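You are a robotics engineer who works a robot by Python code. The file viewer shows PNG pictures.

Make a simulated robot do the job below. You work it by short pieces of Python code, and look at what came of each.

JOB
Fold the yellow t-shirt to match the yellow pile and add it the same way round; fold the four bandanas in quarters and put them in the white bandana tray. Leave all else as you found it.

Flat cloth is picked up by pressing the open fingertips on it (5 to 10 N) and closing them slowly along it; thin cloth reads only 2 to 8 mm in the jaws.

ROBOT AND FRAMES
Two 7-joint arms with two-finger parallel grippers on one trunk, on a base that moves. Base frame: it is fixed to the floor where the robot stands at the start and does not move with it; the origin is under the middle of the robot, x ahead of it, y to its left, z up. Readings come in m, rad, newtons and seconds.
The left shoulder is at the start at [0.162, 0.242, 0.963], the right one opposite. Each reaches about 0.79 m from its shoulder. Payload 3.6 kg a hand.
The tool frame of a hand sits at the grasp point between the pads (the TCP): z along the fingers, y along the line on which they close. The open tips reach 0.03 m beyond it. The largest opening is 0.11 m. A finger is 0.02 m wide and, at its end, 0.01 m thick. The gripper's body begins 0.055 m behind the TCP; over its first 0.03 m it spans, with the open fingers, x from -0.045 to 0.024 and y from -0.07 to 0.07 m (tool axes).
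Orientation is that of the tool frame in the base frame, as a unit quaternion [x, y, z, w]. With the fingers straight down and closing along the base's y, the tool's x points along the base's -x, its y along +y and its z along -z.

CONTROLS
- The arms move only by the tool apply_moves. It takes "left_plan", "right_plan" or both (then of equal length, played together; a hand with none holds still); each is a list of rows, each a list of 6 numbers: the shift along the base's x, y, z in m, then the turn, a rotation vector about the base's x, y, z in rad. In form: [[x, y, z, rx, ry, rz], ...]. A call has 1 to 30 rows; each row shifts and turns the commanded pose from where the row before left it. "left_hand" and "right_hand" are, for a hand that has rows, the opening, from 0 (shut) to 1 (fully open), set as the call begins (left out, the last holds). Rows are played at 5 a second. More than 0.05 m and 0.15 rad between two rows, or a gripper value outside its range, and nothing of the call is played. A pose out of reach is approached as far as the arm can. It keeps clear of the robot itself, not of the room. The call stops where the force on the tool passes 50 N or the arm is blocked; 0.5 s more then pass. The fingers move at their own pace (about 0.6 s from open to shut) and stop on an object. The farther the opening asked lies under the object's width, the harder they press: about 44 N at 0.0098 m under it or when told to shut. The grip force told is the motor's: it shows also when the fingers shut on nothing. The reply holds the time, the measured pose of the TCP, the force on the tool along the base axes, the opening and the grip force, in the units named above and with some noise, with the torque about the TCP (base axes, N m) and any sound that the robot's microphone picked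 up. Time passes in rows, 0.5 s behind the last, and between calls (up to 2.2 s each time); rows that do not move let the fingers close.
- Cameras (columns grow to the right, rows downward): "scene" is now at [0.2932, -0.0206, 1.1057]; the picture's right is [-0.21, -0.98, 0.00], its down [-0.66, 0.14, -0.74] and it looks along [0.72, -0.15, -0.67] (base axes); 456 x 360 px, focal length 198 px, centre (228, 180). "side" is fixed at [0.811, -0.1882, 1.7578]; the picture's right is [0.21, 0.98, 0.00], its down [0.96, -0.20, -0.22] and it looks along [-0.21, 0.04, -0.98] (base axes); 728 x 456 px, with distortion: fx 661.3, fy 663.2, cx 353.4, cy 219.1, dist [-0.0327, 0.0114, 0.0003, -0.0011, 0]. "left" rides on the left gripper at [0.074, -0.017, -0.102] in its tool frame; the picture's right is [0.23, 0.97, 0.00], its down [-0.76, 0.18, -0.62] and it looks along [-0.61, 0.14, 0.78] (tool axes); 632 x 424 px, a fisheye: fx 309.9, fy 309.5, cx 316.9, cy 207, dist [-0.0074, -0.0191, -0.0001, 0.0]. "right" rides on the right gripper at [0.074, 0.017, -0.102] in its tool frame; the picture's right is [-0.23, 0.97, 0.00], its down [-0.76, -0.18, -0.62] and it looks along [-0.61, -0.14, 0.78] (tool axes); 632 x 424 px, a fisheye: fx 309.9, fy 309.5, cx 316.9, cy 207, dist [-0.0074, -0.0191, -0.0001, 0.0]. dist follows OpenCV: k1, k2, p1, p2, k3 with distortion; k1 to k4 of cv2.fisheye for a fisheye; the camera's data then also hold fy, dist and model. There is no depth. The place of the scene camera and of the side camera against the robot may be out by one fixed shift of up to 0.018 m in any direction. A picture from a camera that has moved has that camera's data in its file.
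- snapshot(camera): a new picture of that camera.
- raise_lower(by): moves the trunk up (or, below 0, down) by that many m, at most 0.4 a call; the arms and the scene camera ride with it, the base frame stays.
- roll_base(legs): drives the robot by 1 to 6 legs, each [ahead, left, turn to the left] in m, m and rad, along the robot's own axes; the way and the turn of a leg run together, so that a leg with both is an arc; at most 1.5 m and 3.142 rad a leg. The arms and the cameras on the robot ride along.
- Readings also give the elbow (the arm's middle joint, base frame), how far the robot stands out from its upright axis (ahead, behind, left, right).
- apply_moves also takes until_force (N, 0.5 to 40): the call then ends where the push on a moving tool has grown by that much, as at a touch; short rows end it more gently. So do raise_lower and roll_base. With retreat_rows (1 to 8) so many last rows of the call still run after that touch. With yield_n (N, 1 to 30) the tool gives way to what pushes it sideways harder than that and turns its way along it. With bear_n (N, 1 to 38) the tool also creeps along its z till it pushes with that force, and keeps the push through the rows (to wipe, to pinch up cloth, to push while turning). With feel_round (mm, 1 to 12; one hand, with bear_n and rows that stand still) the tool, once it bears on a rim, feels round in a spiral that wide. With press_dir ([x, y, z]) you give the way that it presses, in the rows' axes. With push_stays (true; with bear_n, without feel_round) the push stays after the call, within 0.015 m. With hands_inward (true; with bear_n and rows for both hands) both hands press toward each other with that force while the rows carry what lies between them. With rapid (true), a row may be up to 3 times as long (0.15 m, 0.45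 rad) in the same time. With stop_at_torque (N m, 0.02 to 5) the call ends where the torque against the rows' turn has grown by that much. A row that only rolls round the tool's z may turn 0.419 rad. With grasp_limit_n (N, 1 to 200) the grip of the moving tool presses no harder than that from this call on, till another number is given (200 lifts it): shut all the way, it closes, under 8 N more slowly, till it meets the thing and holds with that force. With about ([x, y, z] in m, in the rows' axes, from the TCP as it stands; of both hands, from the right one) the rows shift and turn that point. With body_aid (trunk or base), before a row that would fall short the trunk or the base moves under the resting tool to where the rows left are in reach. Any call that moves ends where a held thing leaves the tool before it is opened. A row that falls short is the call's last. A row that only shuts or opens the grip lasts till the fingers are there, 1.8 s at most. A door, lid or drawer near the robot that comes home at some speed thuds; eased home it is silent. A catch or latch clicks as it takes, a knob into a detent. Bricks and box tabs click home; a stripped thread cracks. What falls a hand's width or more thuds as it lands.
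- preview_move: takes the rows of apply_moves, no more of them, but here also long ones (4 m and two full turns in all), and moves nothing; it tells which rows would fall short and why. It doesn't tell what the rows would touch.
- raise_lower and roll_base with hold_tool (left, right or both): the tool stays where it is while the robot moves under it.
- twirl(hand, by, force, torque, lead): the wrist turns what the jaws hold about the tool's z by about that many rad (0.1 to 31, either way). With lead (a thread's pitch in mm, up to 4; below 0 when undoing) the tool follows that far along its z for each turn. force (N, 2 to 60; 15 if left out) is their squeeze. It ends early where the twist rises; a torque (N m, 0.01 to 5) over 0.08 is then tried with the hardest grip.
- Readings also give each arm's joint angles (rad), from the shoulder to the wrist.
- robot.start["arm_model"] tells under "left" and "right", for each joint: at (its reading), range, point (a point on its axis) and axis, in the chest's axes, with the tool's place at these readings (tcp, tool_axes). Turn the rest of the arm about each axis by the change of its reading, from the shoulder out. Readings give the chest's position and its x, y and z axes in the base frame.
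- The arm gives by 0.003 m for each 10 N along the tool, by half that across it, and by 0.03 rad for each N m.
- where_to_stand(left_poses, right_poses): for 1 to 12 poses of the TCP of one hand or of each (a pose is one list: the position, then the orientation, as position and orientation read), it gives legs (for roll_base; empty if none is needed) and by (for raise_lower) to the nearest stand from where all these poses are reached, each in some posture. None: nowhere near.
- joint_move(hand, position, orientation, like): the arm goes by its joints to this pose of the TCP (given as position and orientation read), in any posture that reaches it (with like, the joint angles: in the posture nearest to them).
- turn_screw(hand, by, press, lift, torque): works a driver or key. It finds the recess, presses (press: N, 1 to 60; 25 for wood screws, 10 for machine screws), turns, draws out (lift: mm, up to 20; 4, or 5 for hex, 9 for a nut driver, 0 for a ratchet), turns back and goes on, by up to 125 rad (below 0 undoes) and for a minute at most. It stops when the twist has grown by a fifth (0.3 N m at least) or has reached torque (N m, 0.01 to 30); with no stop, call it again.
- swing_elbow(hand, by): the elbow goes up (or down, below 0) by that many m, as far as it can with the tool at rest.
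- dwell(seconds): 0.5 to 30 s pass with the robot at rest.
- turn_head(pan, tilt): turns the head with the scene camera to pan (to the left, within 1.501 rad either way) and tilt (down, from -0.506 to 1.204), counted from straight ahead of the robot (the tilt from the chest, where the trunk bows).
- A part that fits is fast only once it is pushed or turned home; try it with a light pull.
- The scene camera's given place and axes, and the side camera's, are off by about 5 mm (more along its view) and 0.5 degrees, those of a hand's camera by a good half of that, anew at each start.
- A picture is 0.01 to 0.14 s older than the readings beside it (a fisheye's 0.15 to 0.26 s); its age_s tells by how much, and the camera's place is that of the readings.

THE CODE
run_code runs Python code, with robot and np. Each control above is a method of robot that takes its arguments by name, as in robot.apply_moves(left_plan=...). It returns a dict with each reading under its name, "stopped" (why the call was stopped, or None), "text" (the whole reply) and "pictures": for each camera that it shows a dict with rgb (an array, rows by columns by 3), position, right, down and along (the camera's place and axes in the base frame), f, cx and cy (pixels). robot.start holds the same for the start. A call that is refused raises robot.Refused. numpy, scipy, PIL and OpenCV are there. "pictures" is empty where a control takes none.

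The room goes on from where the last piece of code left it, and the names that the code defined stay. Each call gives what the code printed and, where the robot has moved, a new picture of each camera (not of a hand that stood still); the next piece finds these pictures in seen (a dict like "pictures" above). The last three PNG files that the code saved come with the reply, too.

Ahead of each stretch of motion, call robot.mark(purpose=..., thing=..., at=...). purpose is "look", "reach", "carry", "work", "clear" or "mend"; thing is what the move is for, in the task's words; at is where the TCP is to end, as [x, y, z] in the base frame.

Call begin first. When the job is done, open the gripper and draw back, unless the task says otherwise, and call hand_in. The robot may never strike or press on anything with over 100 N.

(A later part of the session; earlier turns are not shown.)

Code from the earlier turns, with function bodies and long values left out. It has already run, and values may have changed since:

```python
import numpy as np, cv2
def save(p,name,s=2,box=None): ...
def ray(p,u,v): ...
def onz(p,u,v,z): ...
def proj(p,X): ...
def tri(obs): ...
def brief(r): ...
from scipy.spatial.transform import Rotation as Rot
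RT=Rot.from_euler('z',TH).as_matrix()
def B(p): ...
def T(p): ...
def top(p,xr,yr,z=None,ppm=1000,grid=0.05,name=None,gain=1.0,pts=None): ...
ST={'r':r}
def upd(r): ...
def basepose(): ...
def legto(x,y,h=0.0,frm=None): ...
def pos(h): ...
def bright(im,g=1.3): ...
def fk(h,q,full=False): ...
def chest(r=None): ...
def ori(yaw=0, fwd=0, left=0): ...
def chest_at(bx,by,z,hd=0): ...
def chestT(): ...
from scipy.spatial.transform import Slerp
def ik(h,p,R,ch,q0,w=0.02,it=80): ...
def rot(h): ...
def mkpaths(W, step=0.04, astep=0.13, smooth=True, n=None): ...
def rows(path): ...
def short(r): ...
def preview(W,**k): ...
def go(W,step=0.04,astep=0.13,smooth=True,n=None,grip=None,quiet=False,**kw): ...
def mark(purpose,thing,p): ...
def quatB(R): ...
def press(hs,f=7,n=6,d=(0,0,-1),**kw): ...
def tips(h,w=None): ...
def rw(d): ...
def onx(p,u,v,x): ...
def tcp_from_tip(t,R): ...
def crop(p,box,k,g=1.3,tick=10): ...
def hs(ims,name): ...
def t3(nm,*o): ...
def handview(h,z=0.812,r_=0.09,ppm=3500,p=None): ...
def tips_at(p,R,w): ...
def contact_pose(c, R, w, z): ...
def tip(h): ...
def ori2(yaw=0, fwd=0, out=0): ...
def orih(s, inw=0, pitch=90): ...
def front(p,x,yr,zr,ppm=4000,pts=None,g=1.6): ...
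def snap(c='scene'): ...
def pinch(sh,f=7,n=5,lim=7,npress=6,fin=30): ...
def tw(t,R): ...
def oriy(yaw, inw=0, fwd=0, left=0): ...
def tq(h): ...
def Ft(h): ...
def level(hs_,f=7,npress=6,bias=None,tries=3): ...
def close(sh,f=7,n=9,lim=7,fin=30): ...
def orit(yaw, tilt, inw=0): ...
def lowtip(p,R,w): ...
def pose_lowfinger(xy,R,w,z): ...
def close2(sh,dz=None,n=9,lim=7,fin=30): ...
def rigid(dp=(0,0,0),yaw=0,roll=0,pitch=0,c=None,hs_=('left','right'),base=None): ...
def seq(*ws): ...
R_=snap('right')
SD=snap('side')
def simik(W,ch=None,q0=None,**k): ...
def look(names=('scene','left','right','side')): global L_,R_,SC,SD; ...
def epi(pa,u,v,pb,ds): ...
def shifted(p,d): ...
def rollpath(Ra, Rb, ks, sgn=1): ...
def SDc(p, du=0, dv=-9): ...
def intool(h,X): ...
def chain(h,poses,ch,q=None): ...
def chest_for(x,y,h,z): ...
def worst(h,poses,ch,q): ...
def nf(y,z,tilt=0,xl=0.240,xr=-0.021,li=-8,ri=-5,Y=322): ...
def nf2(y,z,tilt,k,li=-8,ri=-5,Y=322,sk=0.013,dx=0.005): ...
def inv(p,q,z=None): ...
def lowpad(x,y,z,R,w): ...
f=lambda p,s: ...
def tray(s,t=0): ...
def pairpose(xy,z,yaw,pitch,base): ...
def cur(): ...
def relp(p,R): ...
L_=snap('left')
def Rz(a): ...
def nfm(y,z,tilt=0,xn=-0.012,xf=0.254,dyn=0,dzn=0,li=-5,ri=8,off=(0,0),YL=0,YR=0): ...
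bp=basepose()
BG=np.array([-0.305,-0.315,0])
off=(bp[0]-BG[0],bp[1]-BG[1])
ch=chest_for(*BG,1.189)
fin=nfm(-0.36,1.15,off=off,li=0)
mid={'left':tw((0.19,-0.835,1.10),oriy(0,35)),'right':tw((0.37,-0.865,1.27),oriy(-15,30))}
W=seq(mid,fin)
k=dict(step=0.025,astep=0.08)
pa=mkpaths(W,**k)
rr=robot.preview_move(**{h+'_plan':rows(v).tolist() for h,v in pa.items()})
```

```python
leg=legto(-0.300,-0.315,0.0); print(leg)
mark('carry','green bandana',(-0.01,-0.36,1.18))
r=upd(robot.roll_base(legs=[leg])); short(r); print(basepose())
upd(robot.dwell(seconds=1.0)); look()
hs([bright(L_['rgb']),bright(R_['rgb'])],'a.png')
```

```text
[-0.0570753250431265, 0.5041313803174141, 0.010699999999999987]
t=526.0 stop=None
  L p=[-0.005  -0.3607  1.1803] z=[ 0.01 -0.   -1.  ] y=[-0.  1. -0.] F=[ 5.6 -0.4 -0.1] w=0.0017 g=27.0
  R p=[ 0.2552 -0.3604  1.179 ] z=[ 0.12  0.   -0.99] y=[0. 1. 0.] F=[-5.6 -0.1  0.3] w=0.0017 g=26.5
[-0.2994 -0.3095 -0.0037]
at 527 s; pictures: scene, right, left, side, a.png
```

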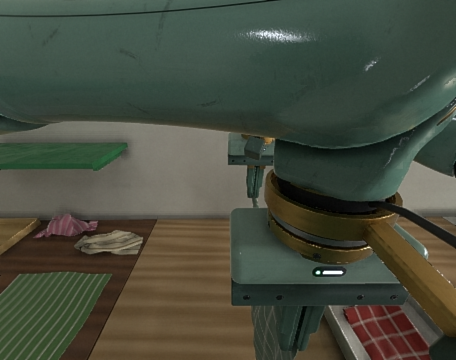

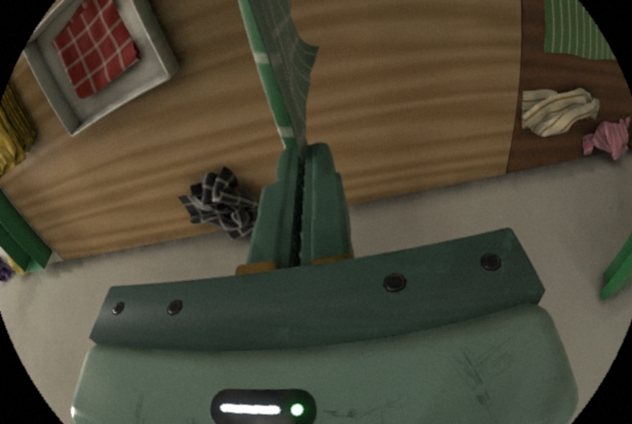

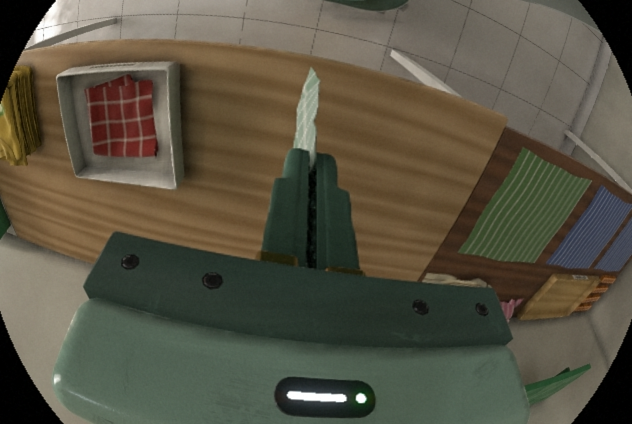

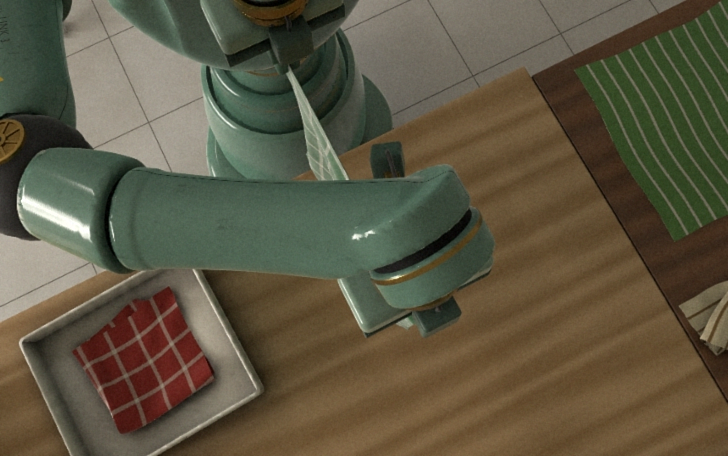

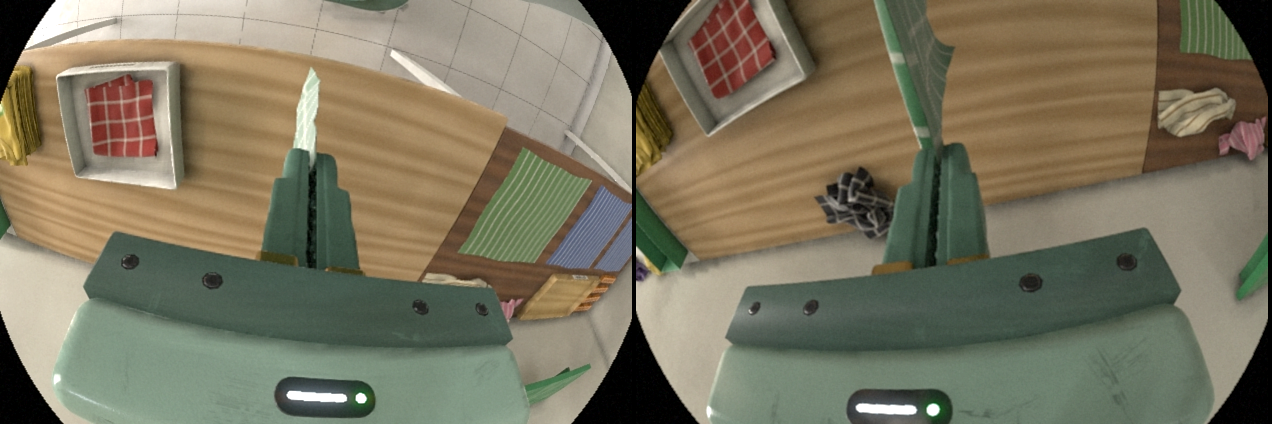

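```python
def onz(p,u,v,z):
    o,d=ray(p,u,v); return T(o+d*(z-o[2])/d[2])
for z in (0.865,0.875,0.885):
    print(z,onz(L_,311,68,z),onz(R_,318,46,z))
print(tip('left'),tip('right'))
hs([crop(L_,(270,40,360,180),5,1.0,10),crop(R_,(220,0,350,170),4,1.5,10),crop(SD,(270,50,380,200),5,1.3,10)],'a.png')
for z in (0.865,0.875,0.885): print(proj(SD,B(onz(L_,311,68,z))))
```

```text
0.865 [ 0.0132 -0.3617  0.865 ] [ 0.2802 -0.3511  0.865 ]
0.875 [ 0.0109 -0.362   0.875 ] [ 0.2775 -0.3508  0.875 ]
0.885 [ 0.0087 -0.3623  0.885 ] [ 0.2748 -0.3505  0.885 ]
[-0.0051 -0.361   1.1502] [ 0.2576 -0.3603  1.149 ]
[308.172 157.718]
[306.7793 154.224 ]
[305.3583 150.659 ]
at 527 s; pictures: a.png
```

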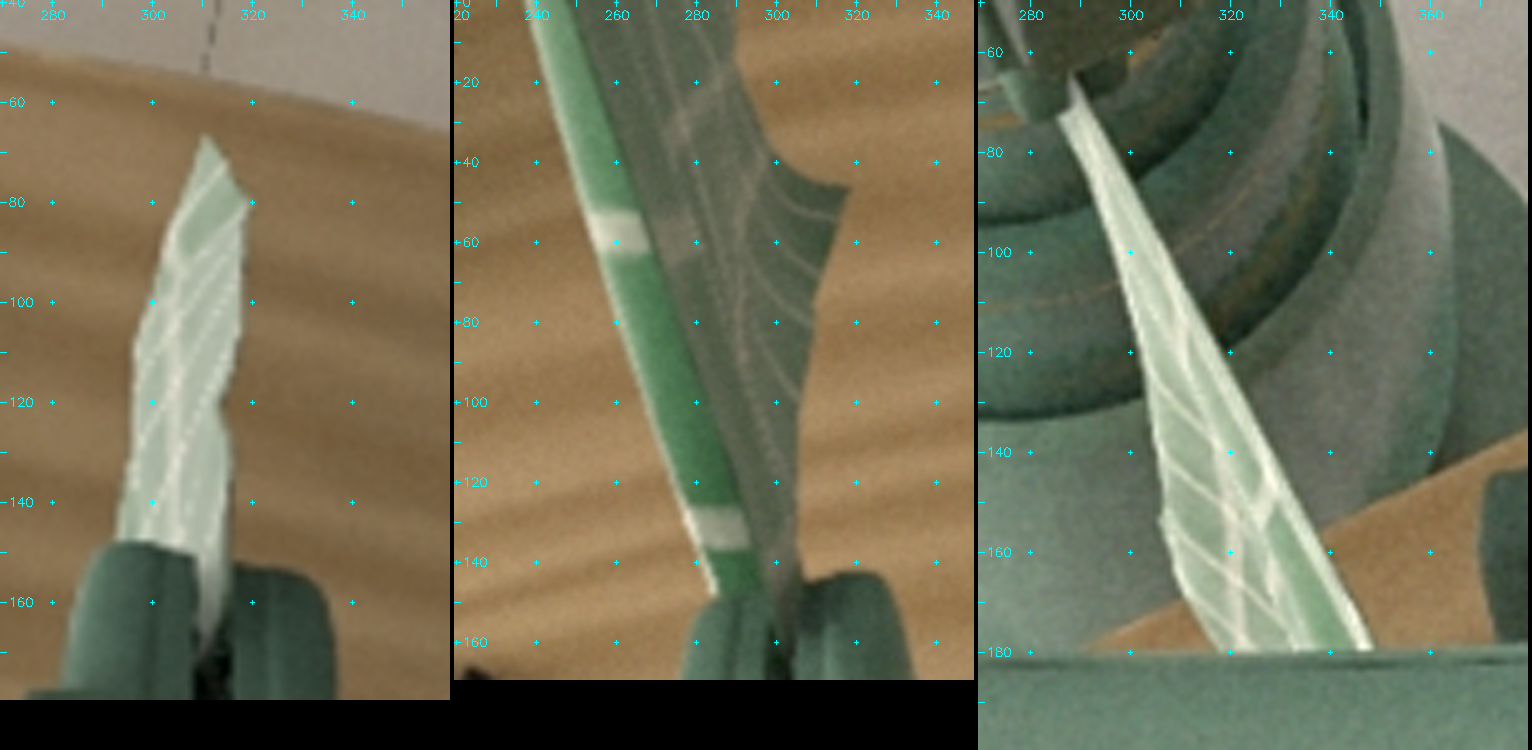

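```python
print(proj(SD,B(tip('left'))),T(SD['position']),T(L_['position']),T(R_['position']))
t3('near',(L_,311,67),(SD,306,153))
def onplane(p,u,v,P0,n):
    o,d=ray(p,u,v); o=T(o); d=d@RT; s=((np.array(P0)-o)@n)/(d@n); return o+s*d
for uv in ((318,46),(315,55),(311,70),(309,81),(306,100)):
    print(uv,[onz(R_,*uv,z).round(3) for z in (0.875,0.90,0.94,0.98,1.02)])
hs([crop(R_,(260,0,340,130),8,1.9,10)],'a.png')
```

```text
[281.7118  53.9839] [ 0.2974 -0.4348  1.7578] [-0.0821 -0.3746  1.2835] [ 0.1699 -0.3391  1.2718]
near [ 0.0093 -0.3623  0.8764] [0.0, 0.0]
(318, 46) [array([ 0.277, -0.351,  0.875]), array([ 0.271, -0.35 ,  0.9  ]), array([ 0.26 , -0.349,  0.94 ]), array([ 0.249, -0.348,  0.98 ]), array([ 0.238, -0.347,  1.02 ])]
(315, 55) [array([ 0.289, -0.357,  0.875]), array([ 0.281, -0.356,  0.9  ]), array([ 0.269, -0.354,  0.94 ]), array([ 0.257, -0.353,  0.98 ]), array([ 0.245, -0.351,  1.02 ])]
(311, 70) [array([ 0.309, -0.367,  0.875]), array([ 0.3  , -0.366,  0.9  ]), array([ 0.286, -0.363,  0.94 ]), array([ 0.272, -0.36 ,  0.98 ]), array([ 0.258, -0.357,  1.02 ])]
(309, 81) [array([ 0.324, -0.374,  0.875]), array([ 0.314, -0.372,  0.9  ]), array([ 0.299, -0.368,  0.94 ]), array([ 0.283, -0.365,  0.98 ]), array([ 0.268, -0.361,  1.02 ])]
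(306, 100) [array([ 0.351, -0.385,  0.875]), array([ 0.34 , -0.382,  0.9  ]), array([ 0.321, -0.377,  0.94 ]), array([ 0.303, -0.373,  0.98 ]), array([ 0.285, -0.368,  1.02 ])]
at 527 s; pictures: a.png
```

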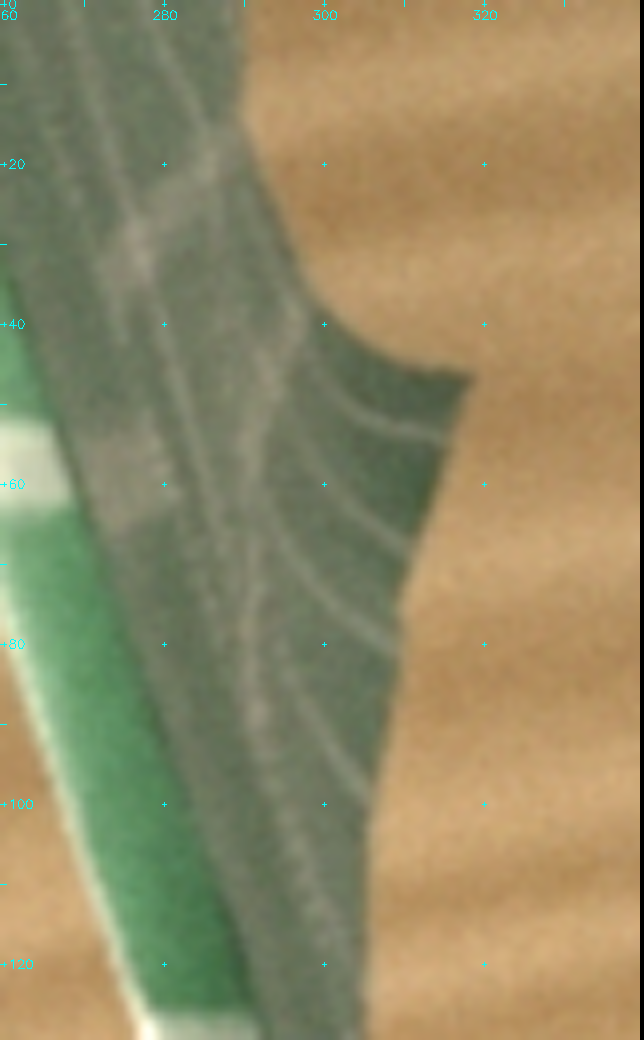

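```python
kw=dict(xn=-0.022,xf=0.237,li=0,ri=1)
W=seq(nfm(-0.402,1.112,**kw),nfm(-0.390,1.078,**kw),nfm(-0.29,0.987,**kw),nfm(-0.19,0.902,**kw))
k=dict(step=0.016,astep=0.06); pa=mkpaths(W,**k)
rr=robot.preview_move(**{h+'_plan':rows(v).tolist() for h,v in pa.items()}); print(len(pa['left'][0]),rr['text'])
if 'every row' in rr['text']:
    mark('work','green bandana',W['left'][-1][0])
    go(W,**k); upd(robot.dwell(seconds=0.5)); look()
    hs([top(L_,(-0.08,0.34),(-0.50,-0.10),ppm=1500),top(R_,(-0.08,0.34),(-0.50,-0.10),ppm=1500,gain=1.3)],'a.png')
    hs([top(SD,(-0.08,0.34),(-0.50,-0.10),ppm=1500,gain=1.3)],'b.png')
```

```text
24 left hand would fall short: row 11, 12, 13, 14, 15, 16, 17, 18, 19, 20, 21, 22, 23 (row 11: the arm would meet the robot's body; short by 0.012 m and 0.0 rad; another posture of the arm reaches the last pose; with body_aid the robot looks for a place from which the rows are in reach)
right hand would fall short: row 23 (row 23: the arm would meet the other arm; short by 0.012 m and 0.0 rad; another posture of the arm reaches the last pose; with body_aid the robot looks for a place from which the rows are in reach)
at 527 s; pictures: scene, side
```

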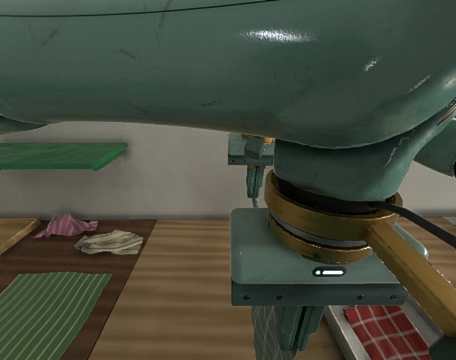

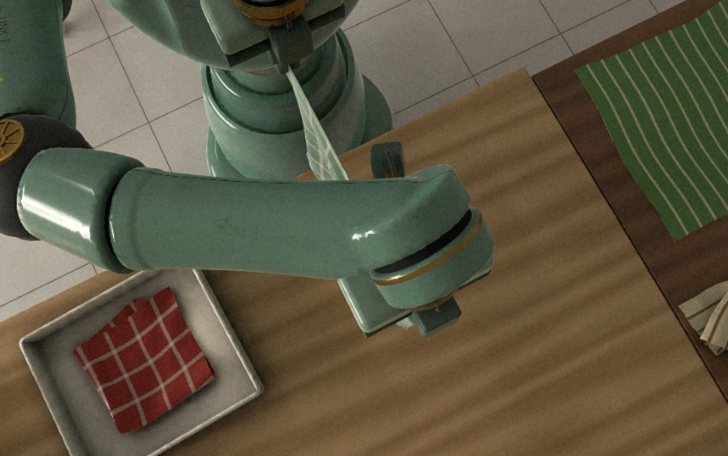

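```python
for li,xn,ri in ((-6,-0.020,3),(-10,-0.020,3),(-13,-0.020,1)):
    kw=dict(xn=xn,xf=xn+0.259,li=li,ri=ri)
    W=seq(nfm(-0.402,1.112,**kw),nfm(-0.390,1.078,**kw),nfm(-0.29,0.987,**kw),nfm(-0.19,0.902,**kw),nfm(-0.25,0.915,5,**kw),nfm(-0.325,0.88,20,**kw),nfm(-0.367,0.819,33,**kw))
    print(li,xn,ri); preview(W,step=0.025,astep=0.08)
```

```text
-6 -0.02 3
rows 24 left hand would fall short: row 9, 10, 11, 12, 13, 14, 21, 22, 23, 24 (row 9: the arm would meet the robot's body; short by 0.005 m and 0.0 rad; another posture of the arm reaches the last pose; with body_aid the robot looks for a place from which the rows are in reach)
-10 -0.02 3
rows 24 left hand would fall short: row 18, 19, 20, 21, 22, 23, 24 (row 18: the arm would meet the robot's body; short by 0.014 m and 0.035 rad; another posture of the arm reaches the last pose; with body_aid the robot looks for a place from which the rows are in reach)
-13 -0.02 1
rows 25 every row is in reach
at 527 s; pictures: scene, side
```

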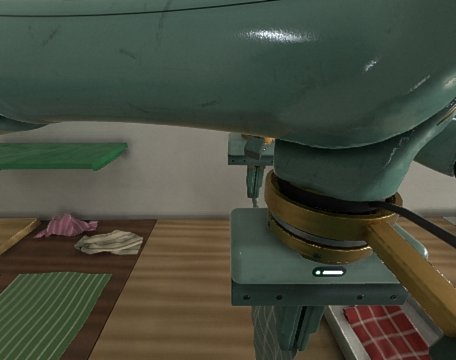

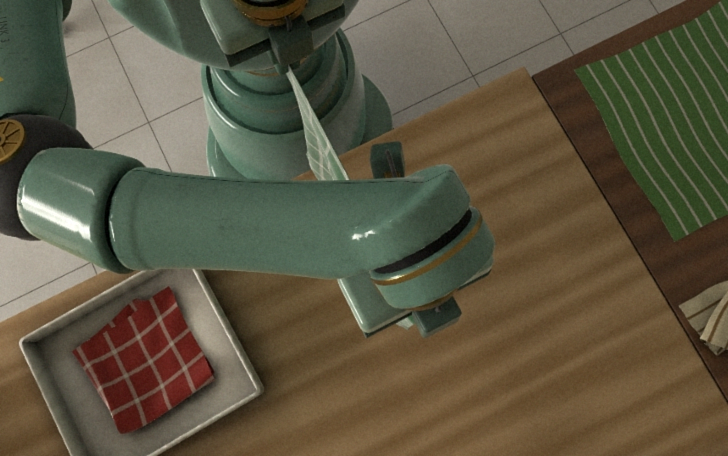

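```python
for li,ri,o in ((-2,3,(0.035,-0.01)),(-4,3,(0.03,0.0)),(0,3,(0.045,-0.02))):
    kw=dict(xn=-0.021,xf=0.238,li=li,ri=ri,off=o)
    W=seq(nfm(-0.402,1.112,**kw),nfm(-0.390,1.078,**kw),nfm(-0.29,0.987,**kw),nfm(-0.19,0.902,**kw),nfm(-0.25,0.915,5,**kw),nfm(-0.325,0.88,20,**kw),nfm(-0.367,0.819,33,**kw))
    print(li,ri,o); preview(W,step=0.025,astep=0.08)
```

```text
-2 3 (0.035, -0.01)
rows 25 right hand would fall short: row 14, 15 (row 14: joint 2 at its end (1 is at the shoulder); short by 0.007 m and 0.0 rad; another posture of the arm reaches the last pose; with body_aid the robot looks for a place from which the rows are in reach)
-4 3 (0.03, 0.0)
rows 24 right hand would fall short: row 13, 14 (row 13: joint 2 at its end (1 is at the shoulder); short by 0.005 m and 0.0 rad; another posture of the arm reaches the last pose; with body_aid the robot looks for a place from which the rows are in reach)
0 3 (0.045, -0.02)
rows 25 right hand would fall short: row 14, 15 (row 14: joint 2 at its end (1 is at the shoulder); short by 0.004 m and 0.0 rad; another posture of the arm reaches the last pose; with body_aid the robot looks for a place from which the rows are in reach)
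at 527 s; pictures: scene, side
```

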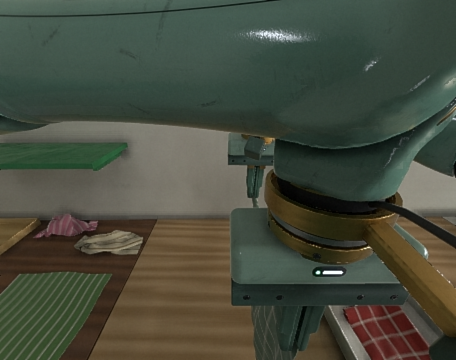

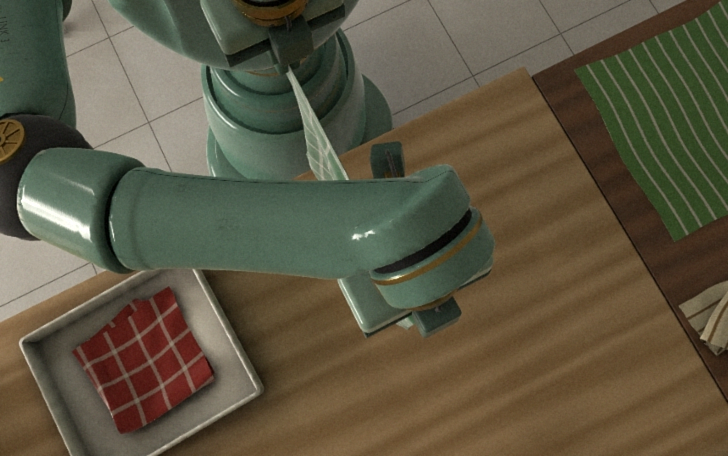

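```python
mark('carry','green bandana',(-0.038,-0.35,1.18))
r=upd(robot.roll_base(legs=[legto(-0.333,-0.300,0.0)])); print(basepose(),tip('left'),tip('right'))
kw=dict(xn=-0.022,xf=0.237,li=-2,ri=2)
W=seq(nfm(-0.402,1.112,**kw),nfm(-0.390,1.078,**kw),nfm(-0.29,0.987,1,**kw),nfm(-0.19,0.902,4,**kw))
k=dict(step=0.016,astep=0.06); pa=mkpaths(W,**k)
rr=robot.preview_move(**{h+'_plan':rows(v).tolist() for h,v in pa.items()}); print(len(pa['left'][0]),rr['text'])
if 'every row' in rr['text']:
    mark('work','green bandana',W['left'][-1][0])
    go(W,**k); upd(robot.dwell(seconds=0.5)); look()
    hs([top(L_,(-0.08,0.34),(-0.50,-0.10),ppm=1500),top(R_,(-0.08,0.34),(-0.50,-0.10),ppm=1500,gain=1.3)],'a.png')
    hs([top(SD,(-0.08,0.34),(-0.50,-0.10),ppm=1500,gain=1.3)],'b.png')
```

```text
[-0.3343 -0.3016 -0.0077] [-0.0376 -0.3496  1.15  ] [ 0.2246 -0.3474  1.1486]
25 every row is in reach
t=534.9 stop=None
  L p=[-0.022  -0.1916  0.9317] z=[-0.03  0.07 -1.  ] y=[-0.    1.    0.07] F=[ 0.2 -0.4  0. ] w=0.0017 g=27.1
  R p=[ 0.2342 -0.1933  0.9322] z=[ 0.04  0.07 -1.  ] y=[0.   1.   0.07] F=[-0.4  0.1 -0.1] w=0.0017 g=26.5
left joints allow a turn about the tool's z of: [5.934, -0.873]
right joints allow a turn about the tool's z of: [1.571, -4.363]
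at 536 s; pictures: scene, right, left, side, a.png, b.png
```

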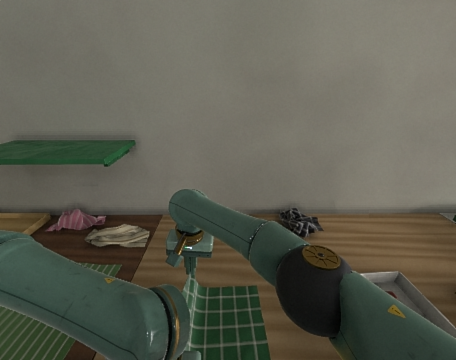

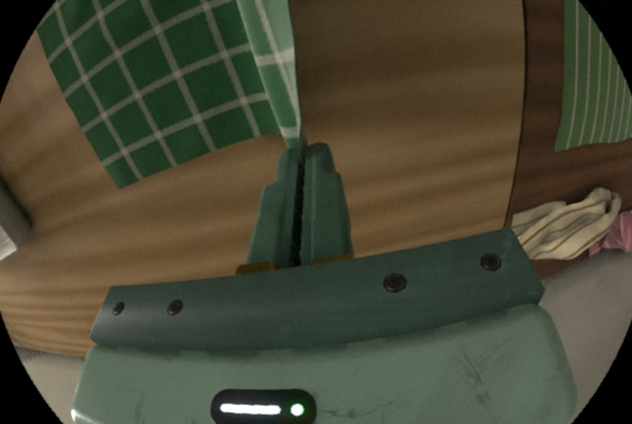

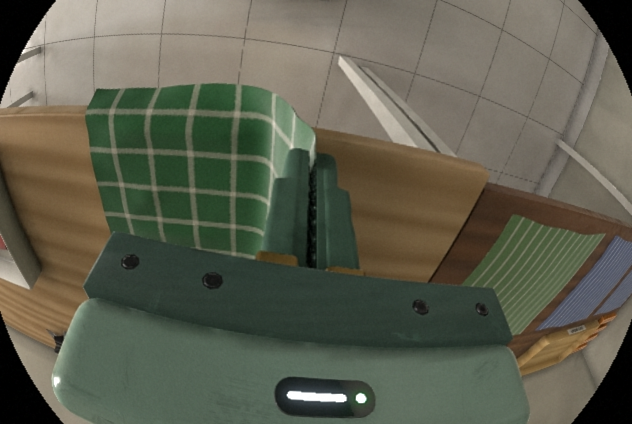

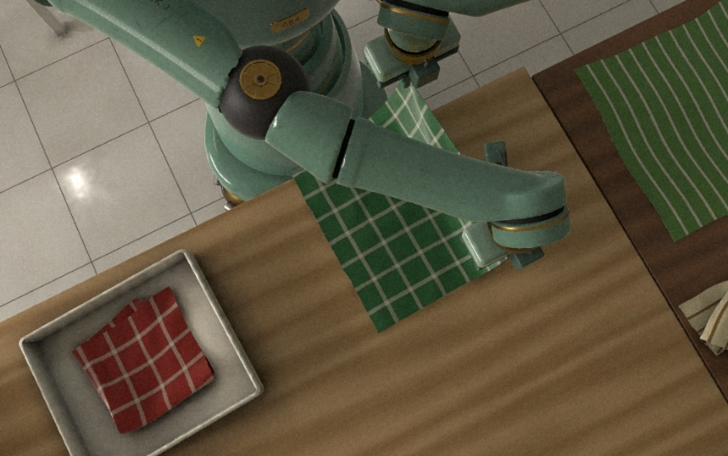

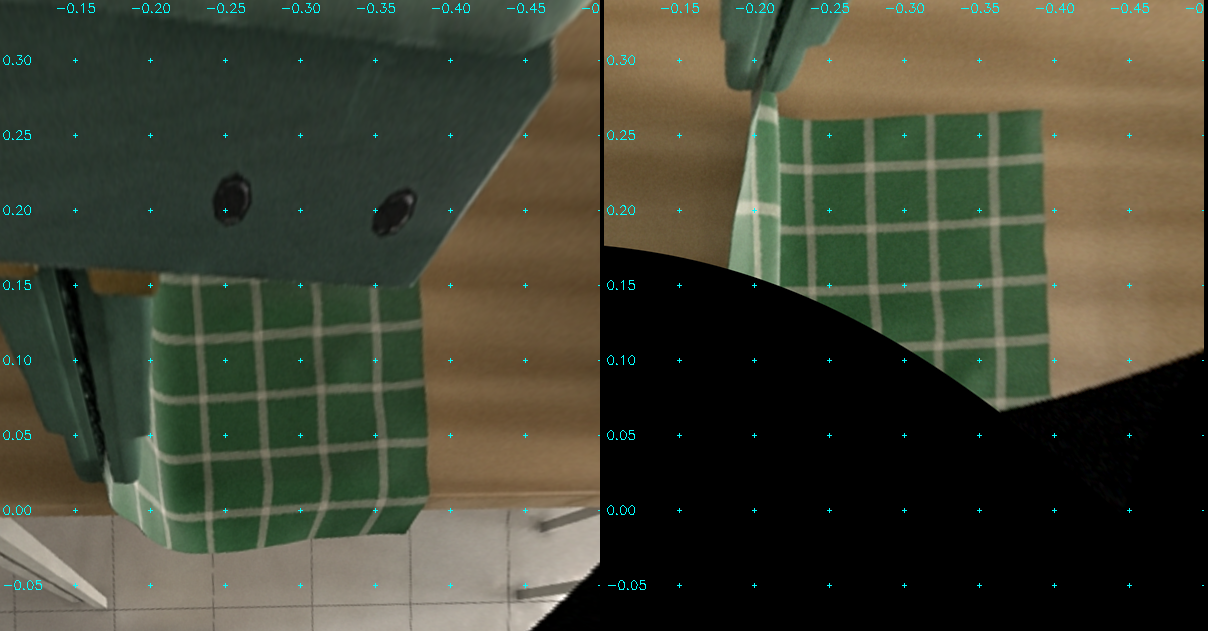

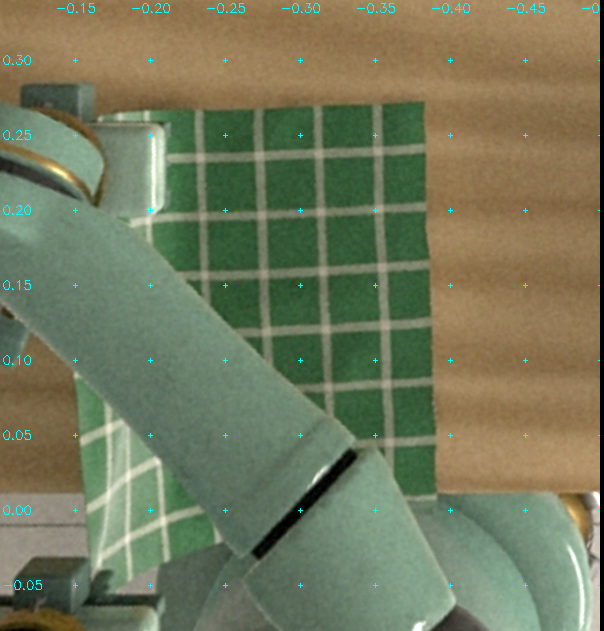

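```python
def kk(k): return dict(xn=-0.022+0.010*k,xf=0.237+0.010*k,li=-2,ri=2)
W=seq(nfm(-0.24,0.912,10,**kk(0.3)),nfm(-0.30,0.888,20,**kk(0.6)),nfm(-0.340,0.848,30,**kk(0.9)),nfm(-0.361,0.821,35,**kk(1)))
k=dict(step=0.014,astep=0.05); pa=mkpaths(W,**k)
rr=robot.preview_move(**{h+'_plan':rows(v).tolist() for h,v in pa.items()}); print(len(pa['left'][0]),rr['text'])
if 'every row' in rr['text']:
    mark('work','green bandana',W['left'][-1][0])
    go(W,**k); upd(robot.dwell(seconds=0.5)); look()
    hs([top(L_,(-0.08,0.34),(-0.50,-0.10),ppm=1500),top(R_,(-0.08,0.34),(-0.50,-0.10),ppm=1500,gain=1.3)],'a.png')
    hs([top(SD,(-0.08,0.34),(-0.50,-0.10),ppm=1500,gain=1.3)],'b.png')
```

```text
17 every row is in reach
t=539.5 stop=None
  L p=[-0.0108 -0.379   0.8455] z=[-0.04  0.57 -0.82] y=[0.   0.82 0.57] F=[ 1.6 -0.3  0.1] w=0.0017 g=26.9
  R p=[ 0.2463 -0.3778  0.8451] z=[ 0.03  0.57 -0.82] y=[-0.    0.82  0.58] F=[-2.   0.  -0.1] w=0.0017 g=26.5
left joints allow a turn about the tool's z of: [5.934, -0.349]
right joints allow a turn about the tool's z of: [2.618, -3.84]
at 540 s; pictures: scene, right, left, side, a.png, b.png
```

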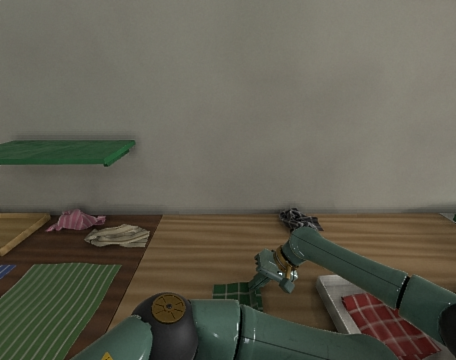

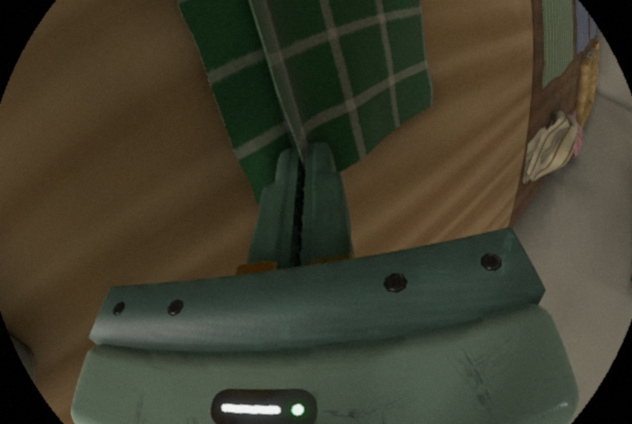

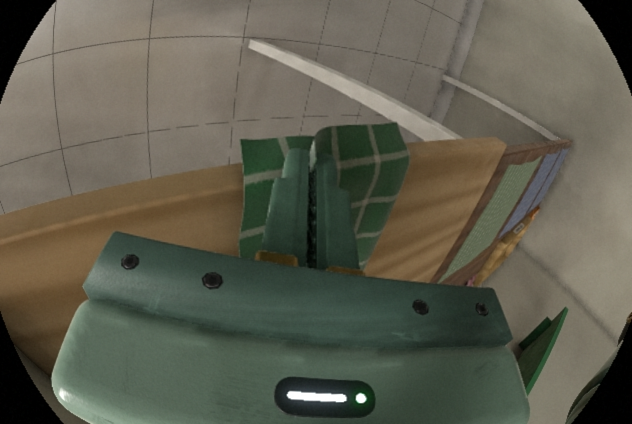

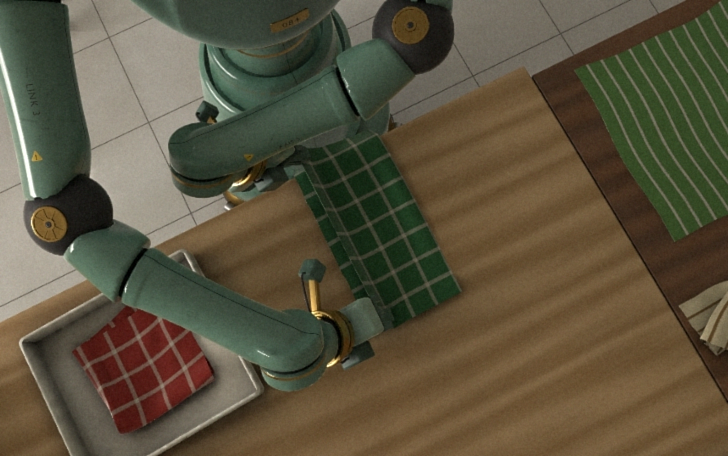

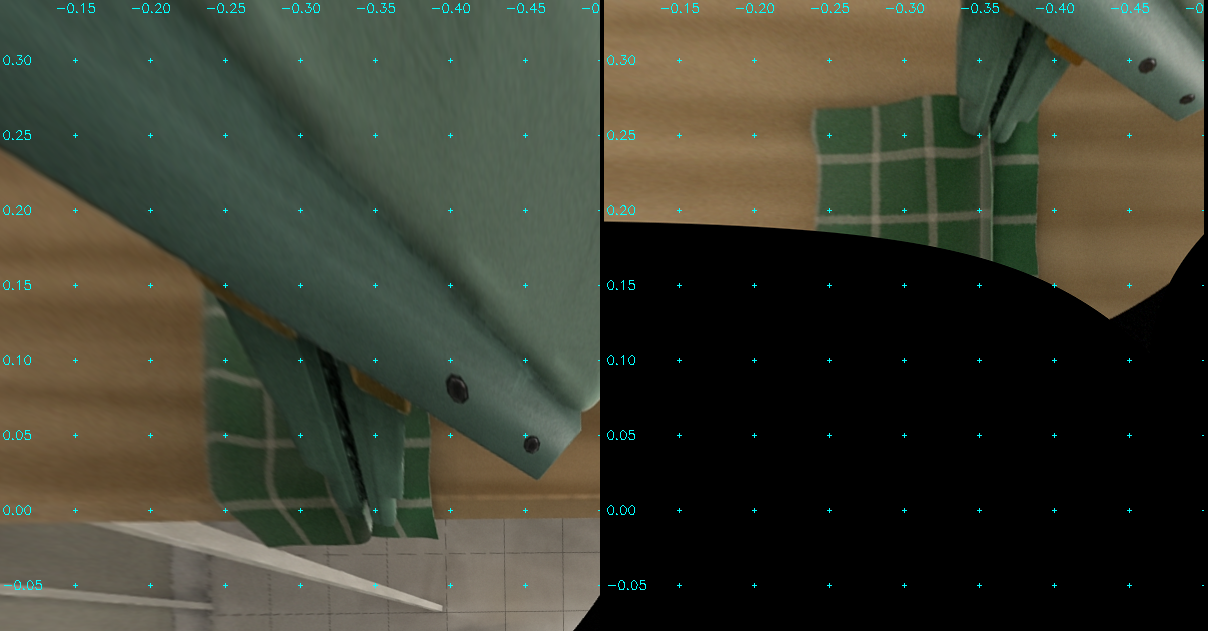

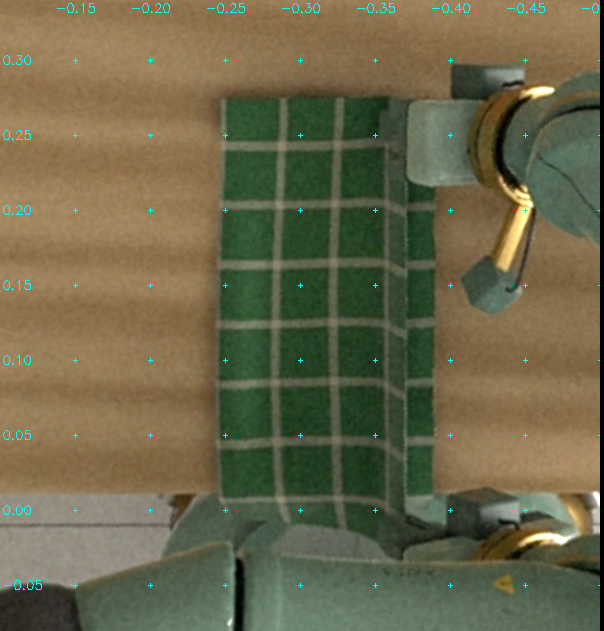

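```python
W=seq(nfm(-0.378,0.836,35,**kk(1)),nfm(-0.392,0.865,25,**kk(1)),nfm(-0.395,0.92,5,**kk(1)))
k=dict(step=0.018,astep=0.09); pa=mkpaths(W,**k)
rr=robot.preview_move(**{h+'_plan':rows(v).tolist() for h,v in pa.items()}); print(len(pa['left'][0]),rr['text'])
if 'every row' in rr['text']:
    mark('clear','green bandana',W['left'][-1][0])
    upd(robot.apply_moves(left_plan=[[0]*6],right_plan=[[0]*6],left_hand=0.2,right_hand=0.2))
    go(W,**k); look()
    hs([top(L_,(-0.08,0.34),(-0.50,-0.10),ppm=1500),top(R_,(-0.08,0.34),(-0.50,-0.10),ppm=1500,gain=1.3)],'a.png')
    hs([top(SD,(-0.08,0.34),(-0.50,-0.10),ppm=1500,gain=1.3)],'b.png')
```

```text
9 left hand would fall short: row 1 (row 1: joint 2, 6 at its end (1 is at the shoulder); short by 0.004 m and 0.0 rad; another posture of the arm reaches the last pose; with body_aid the robot looks for a place from which the rows are in reach)
at 540 s; pictures: scene, side
```

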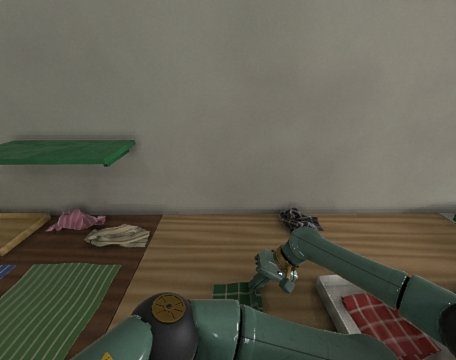

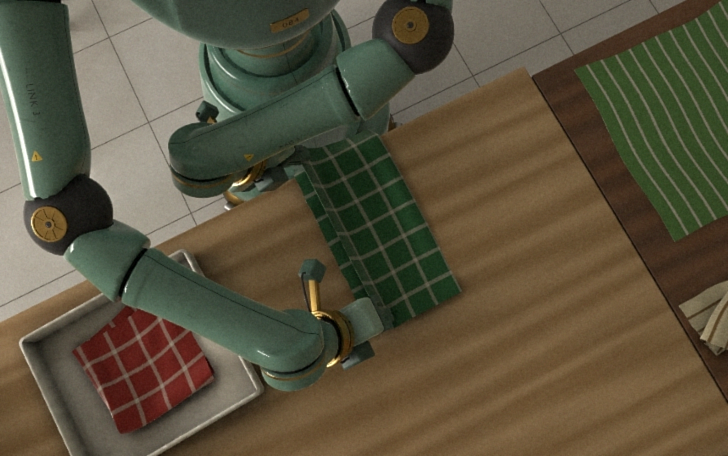

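```python
W=seq(nfm(-0.380,0.834,29,**kk(1)),nfm(-0.395,0.865,19,**kk(1)),nfm(-0.395,0.92,3,**kk(1)))
k=dict(step=0.018,astep=0.09); pa=mkpaths(W,**k)
rr=robot.preview_move(**{h+'_plan':rows(v).tolist() for h,v in pa.items()}); print(len(pa['left'][0]),rr['text'])
if 'every row' in rr['text']:
    mark('clear','green bandana',W['left'][-1][0])
    upd(robot.apply_moves(left_plan=[[0]*6],right_plan=[[0]*6],left_hand=0.2,right_hand=0.2))
    go(W,**k); look()
    hs([top(L_,(-0.08,0.34),(-0.50,-0.10),ppm=1500),top(R_,(-0.08,0.34),(-0.50,-0.10),ppm=1500,gain=1.3)],'a.png')
    hs([top(SD,(-0.08,0.34),(-0.50,-0.10),ppm=1500,gain=1.3)],'b.png')
```

```text
8 every row is in reach
t=542.6 stop=None
  L p=[-0.0109 -0.3964  0.9502] z=[-0.04  0.05 -1.  ] y=[0.   1.   0.05] F=[ 0.5 -0.3  0. ] w=0.0217 g=0.0
  R p=[ 0.2461 -0.3969  0.9499] z=[ 0.03  0.05 -1.  ] y=[0.01 1.   0.05] F=[-0.4  0.2 -0.1] w=0.0217 g=0.0
left joints allow a turn about the tool's z of: [5.934, -1.222]
right joints allow a turn about the tool's z of: [2.094, -4.538]
at 543 s; pictures: scene, right, left, side, a.png, b.png
```

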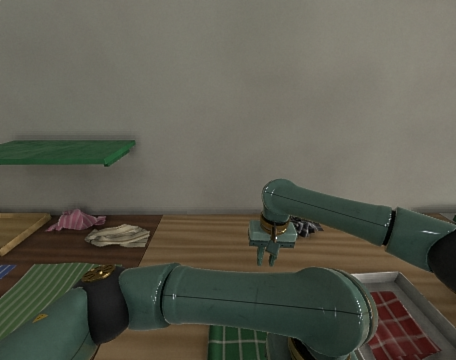

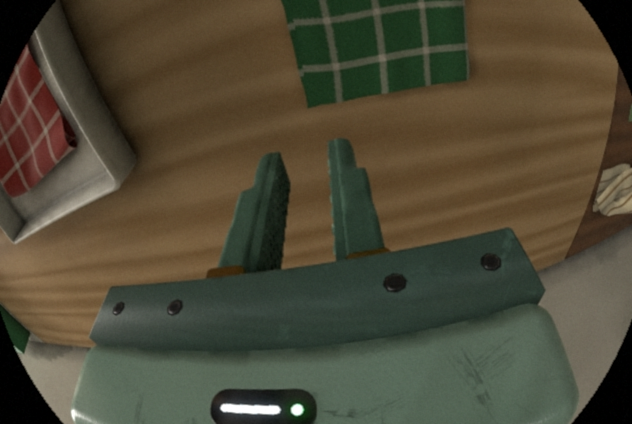

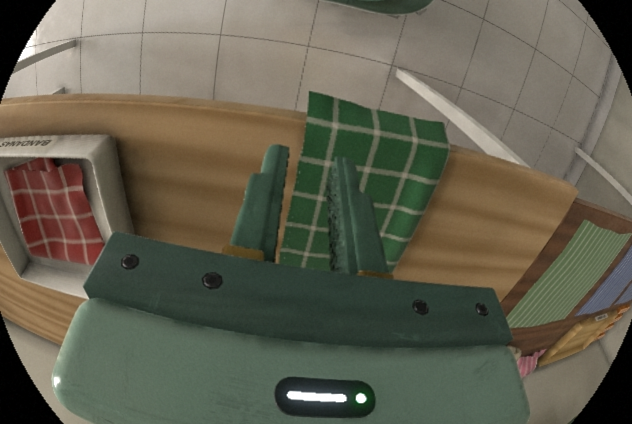

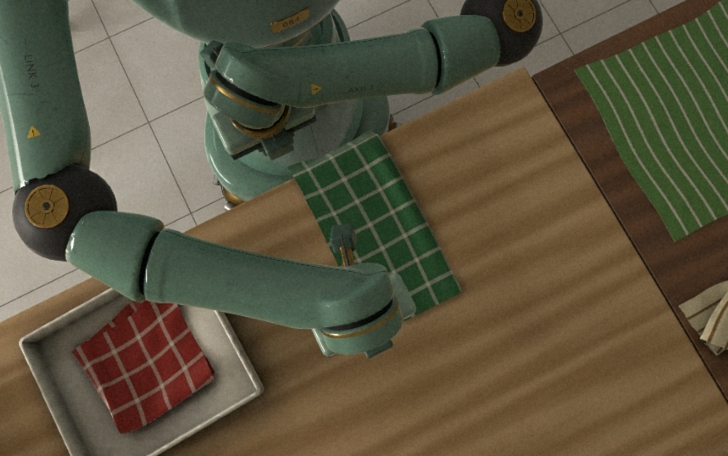

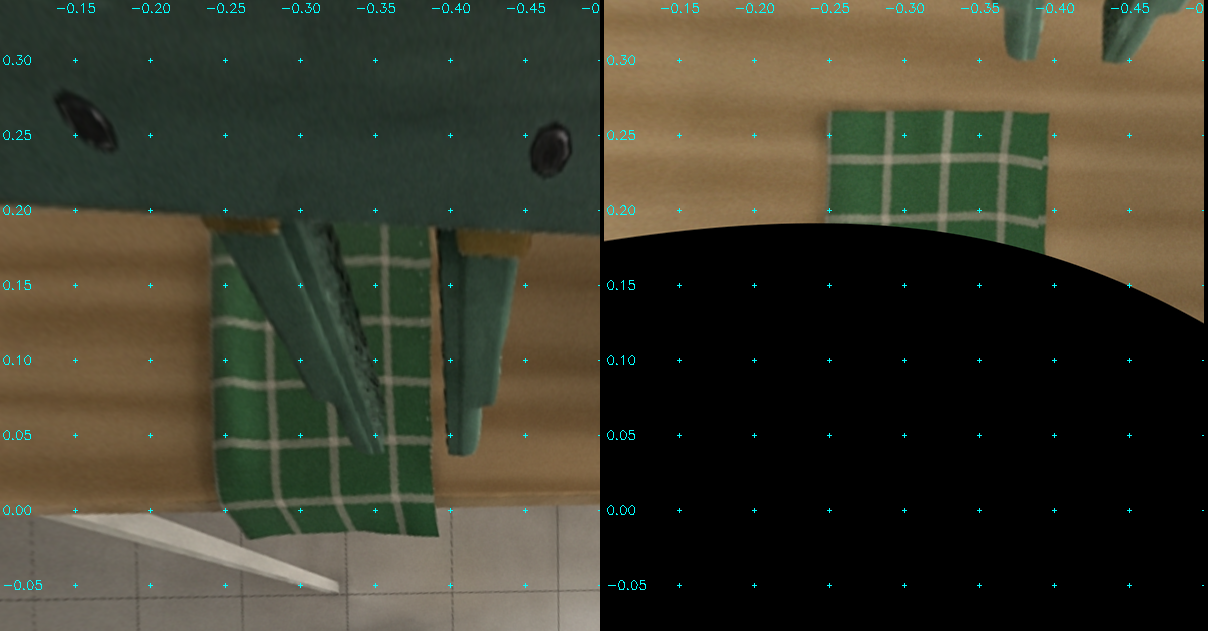

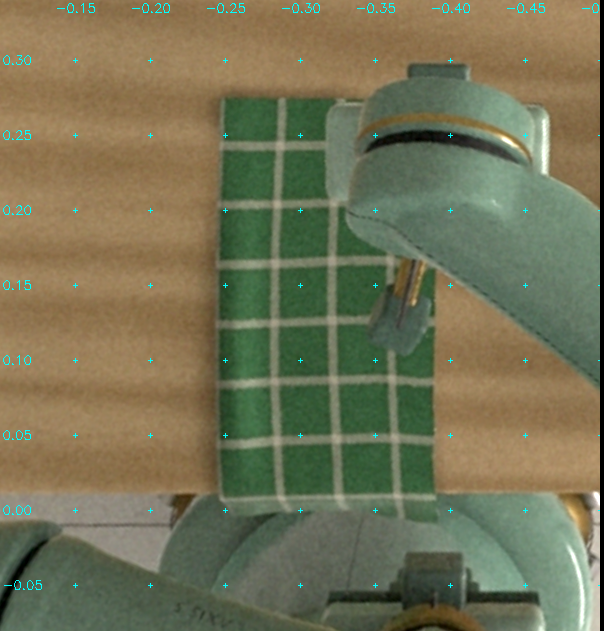

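```python
mark('reach','green bandana',(-0.11,-0.41,0.95))
r=upd(robot.roll_base(legs=[legto(-0.435,-0.317,0.0)])); print(basepose(),tip('left'),tip('right'))
yl_,yr_=-0.262,-0.374
def st2(x,z,w=0.05,inw=22,pitch=88,yl=None,yr=None):
    return {'left':tw((x,yl_ if yl is None else yl,z),orih(1,inw,pitch)),'right':tw((x,yr_ if yr is None else yr,z),orih(-1,inw,pitch))}
m={'left':tw((-0.07,-0.27,0.88),Slerp([0,1],Rot.from_matrix([rot('left'),orih(1,22,88)]))(0.55).as_matrix()),
   'right':tw((0.02,-0.41,0.90),Slerp([0,1],Rot.from_matrix([rot('right'),orih(-1,22,88)]))(0.55).as_matrix())}
m2=st2(-0.05,0.84,pitch=80,yr=-0.385)
W=seq(m,m2,st2(-0.05,0.795)); simik(W); preview(W)
```

```text
[-0.4387 -0.3171  0.0033] [-0.1091 -0.4075  0.9205] [ 0.1495 -0.4055  0.9197]
left worst 0.0033 min [ 1.14 -0.12 -2.55  1.73 -0.03 -2.84  1.51] max [ 1.61  0.28 -1.45  2.28  2.14 -2.26  2.72] low elbow [-0.12 -0.01  1.  ]
right worst 0.0003 min [ 1.13  0.23 -2.55  1.22 -0.02 -2.58  1.45] max [ 1.67  0.44 -1.56  2.33  2.04 -1.73  2.02] low elbow [-0.12 -0.62  1.  ]
rows 19 left hand would fall short: row 6, 7, 8 (row 6: the arm would meet the robot's body; short by 0.012 m and 0.105 rad; another posture of the arm reaches the last pose; with body_aid the robot looks for a place from which the rows are in reach)
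right hand would fall short: row 8, 10 (row 8: the arm would meet the other arm; short by 0.006 m and 0.052 rad; another posture of the arm reaches the last pose; with body_aid the robot looks for a place from which the rows are in reach)
at 544 s; pictures: scene, right, left, side
```

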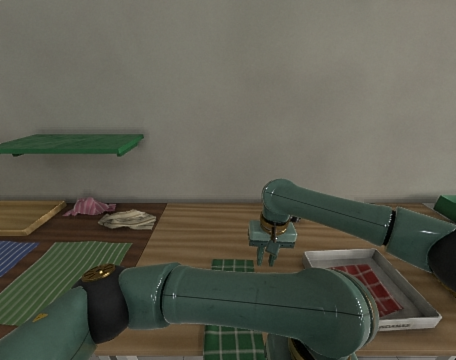

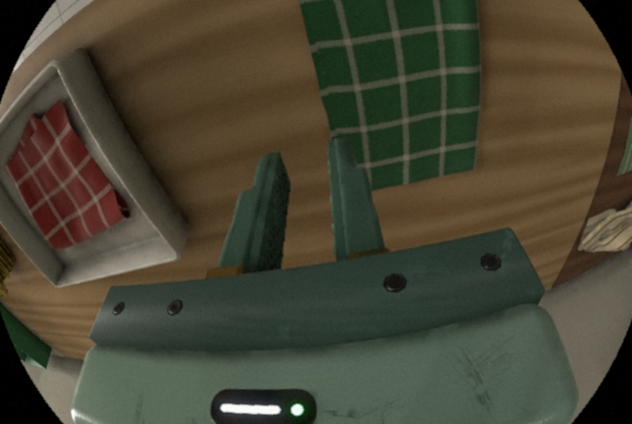

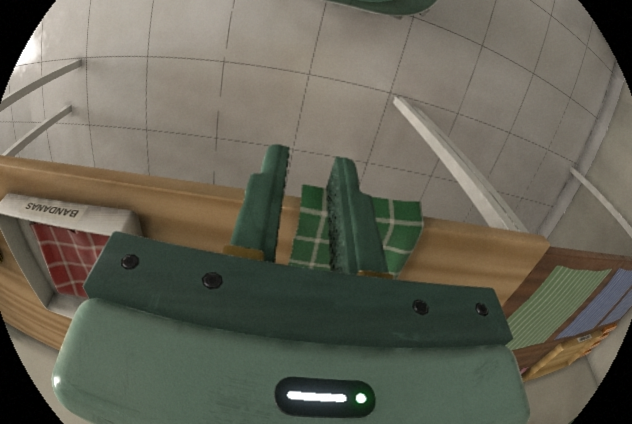

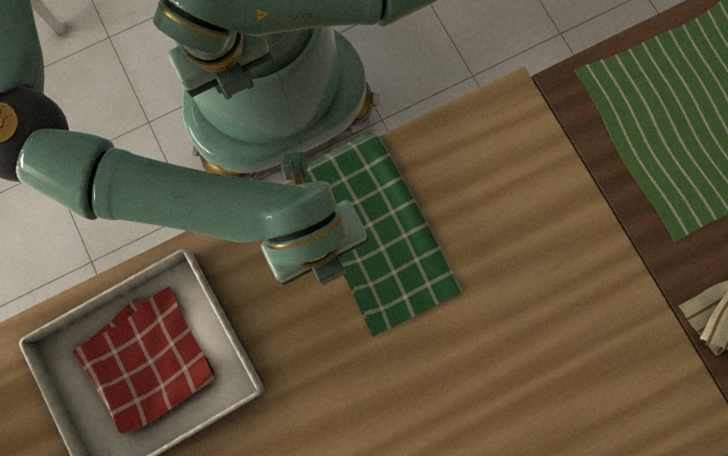

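```python
L0=L_; look()
c1=t3('open',(L0,309,92),(L_,302,184)); c2=t3('fold',(L0,444,122),(L_,421,201))
m0={'left':tw((-0.07,-0.30,0.91),oriy(-45,10,10)),'right':tw((0.09,-0.44,0.92),oriy(40,8,15))}
m={'left':tw((-0.05,-0.24,0.88),orih(1,20,45)),'right':tw((0.0,-0.42,0.895),orih(-1,20,45))}
m2=st2(-0.05,0.83,pitch=78,yr=-0.39,yl=-0.25)
W=seq(m0,m,m2,st2(-0.05,0.79)); simik(W); preview(W)
```

```text
open [-0.0121 -0.3892  0.7875] [0.0011, 0.0011]
fold [-0.0145 -0.2496  0.7826] [0.0016, 0.0016]
left worst 0.0023 min [ 0.57 -0.1  -1.76  1.73 -0.93 -2.48  0.39] max [ 1.41  0.79 -1.21  2.49  2.14 -1.41  2.61] low elbow [-0.26  0.08  0.93]
right worst 0.0 min [ 0.75  0.32 -2.    1.22 -0.72 -1.76  0.53] max [ 1.62  0.87 -1.55  2.44  2.04 -1.39  1.45] low elbow [-0.21 -0.7   0.95]
rows 21 every row is in reach
at 544 s; pictures: scene, side
```

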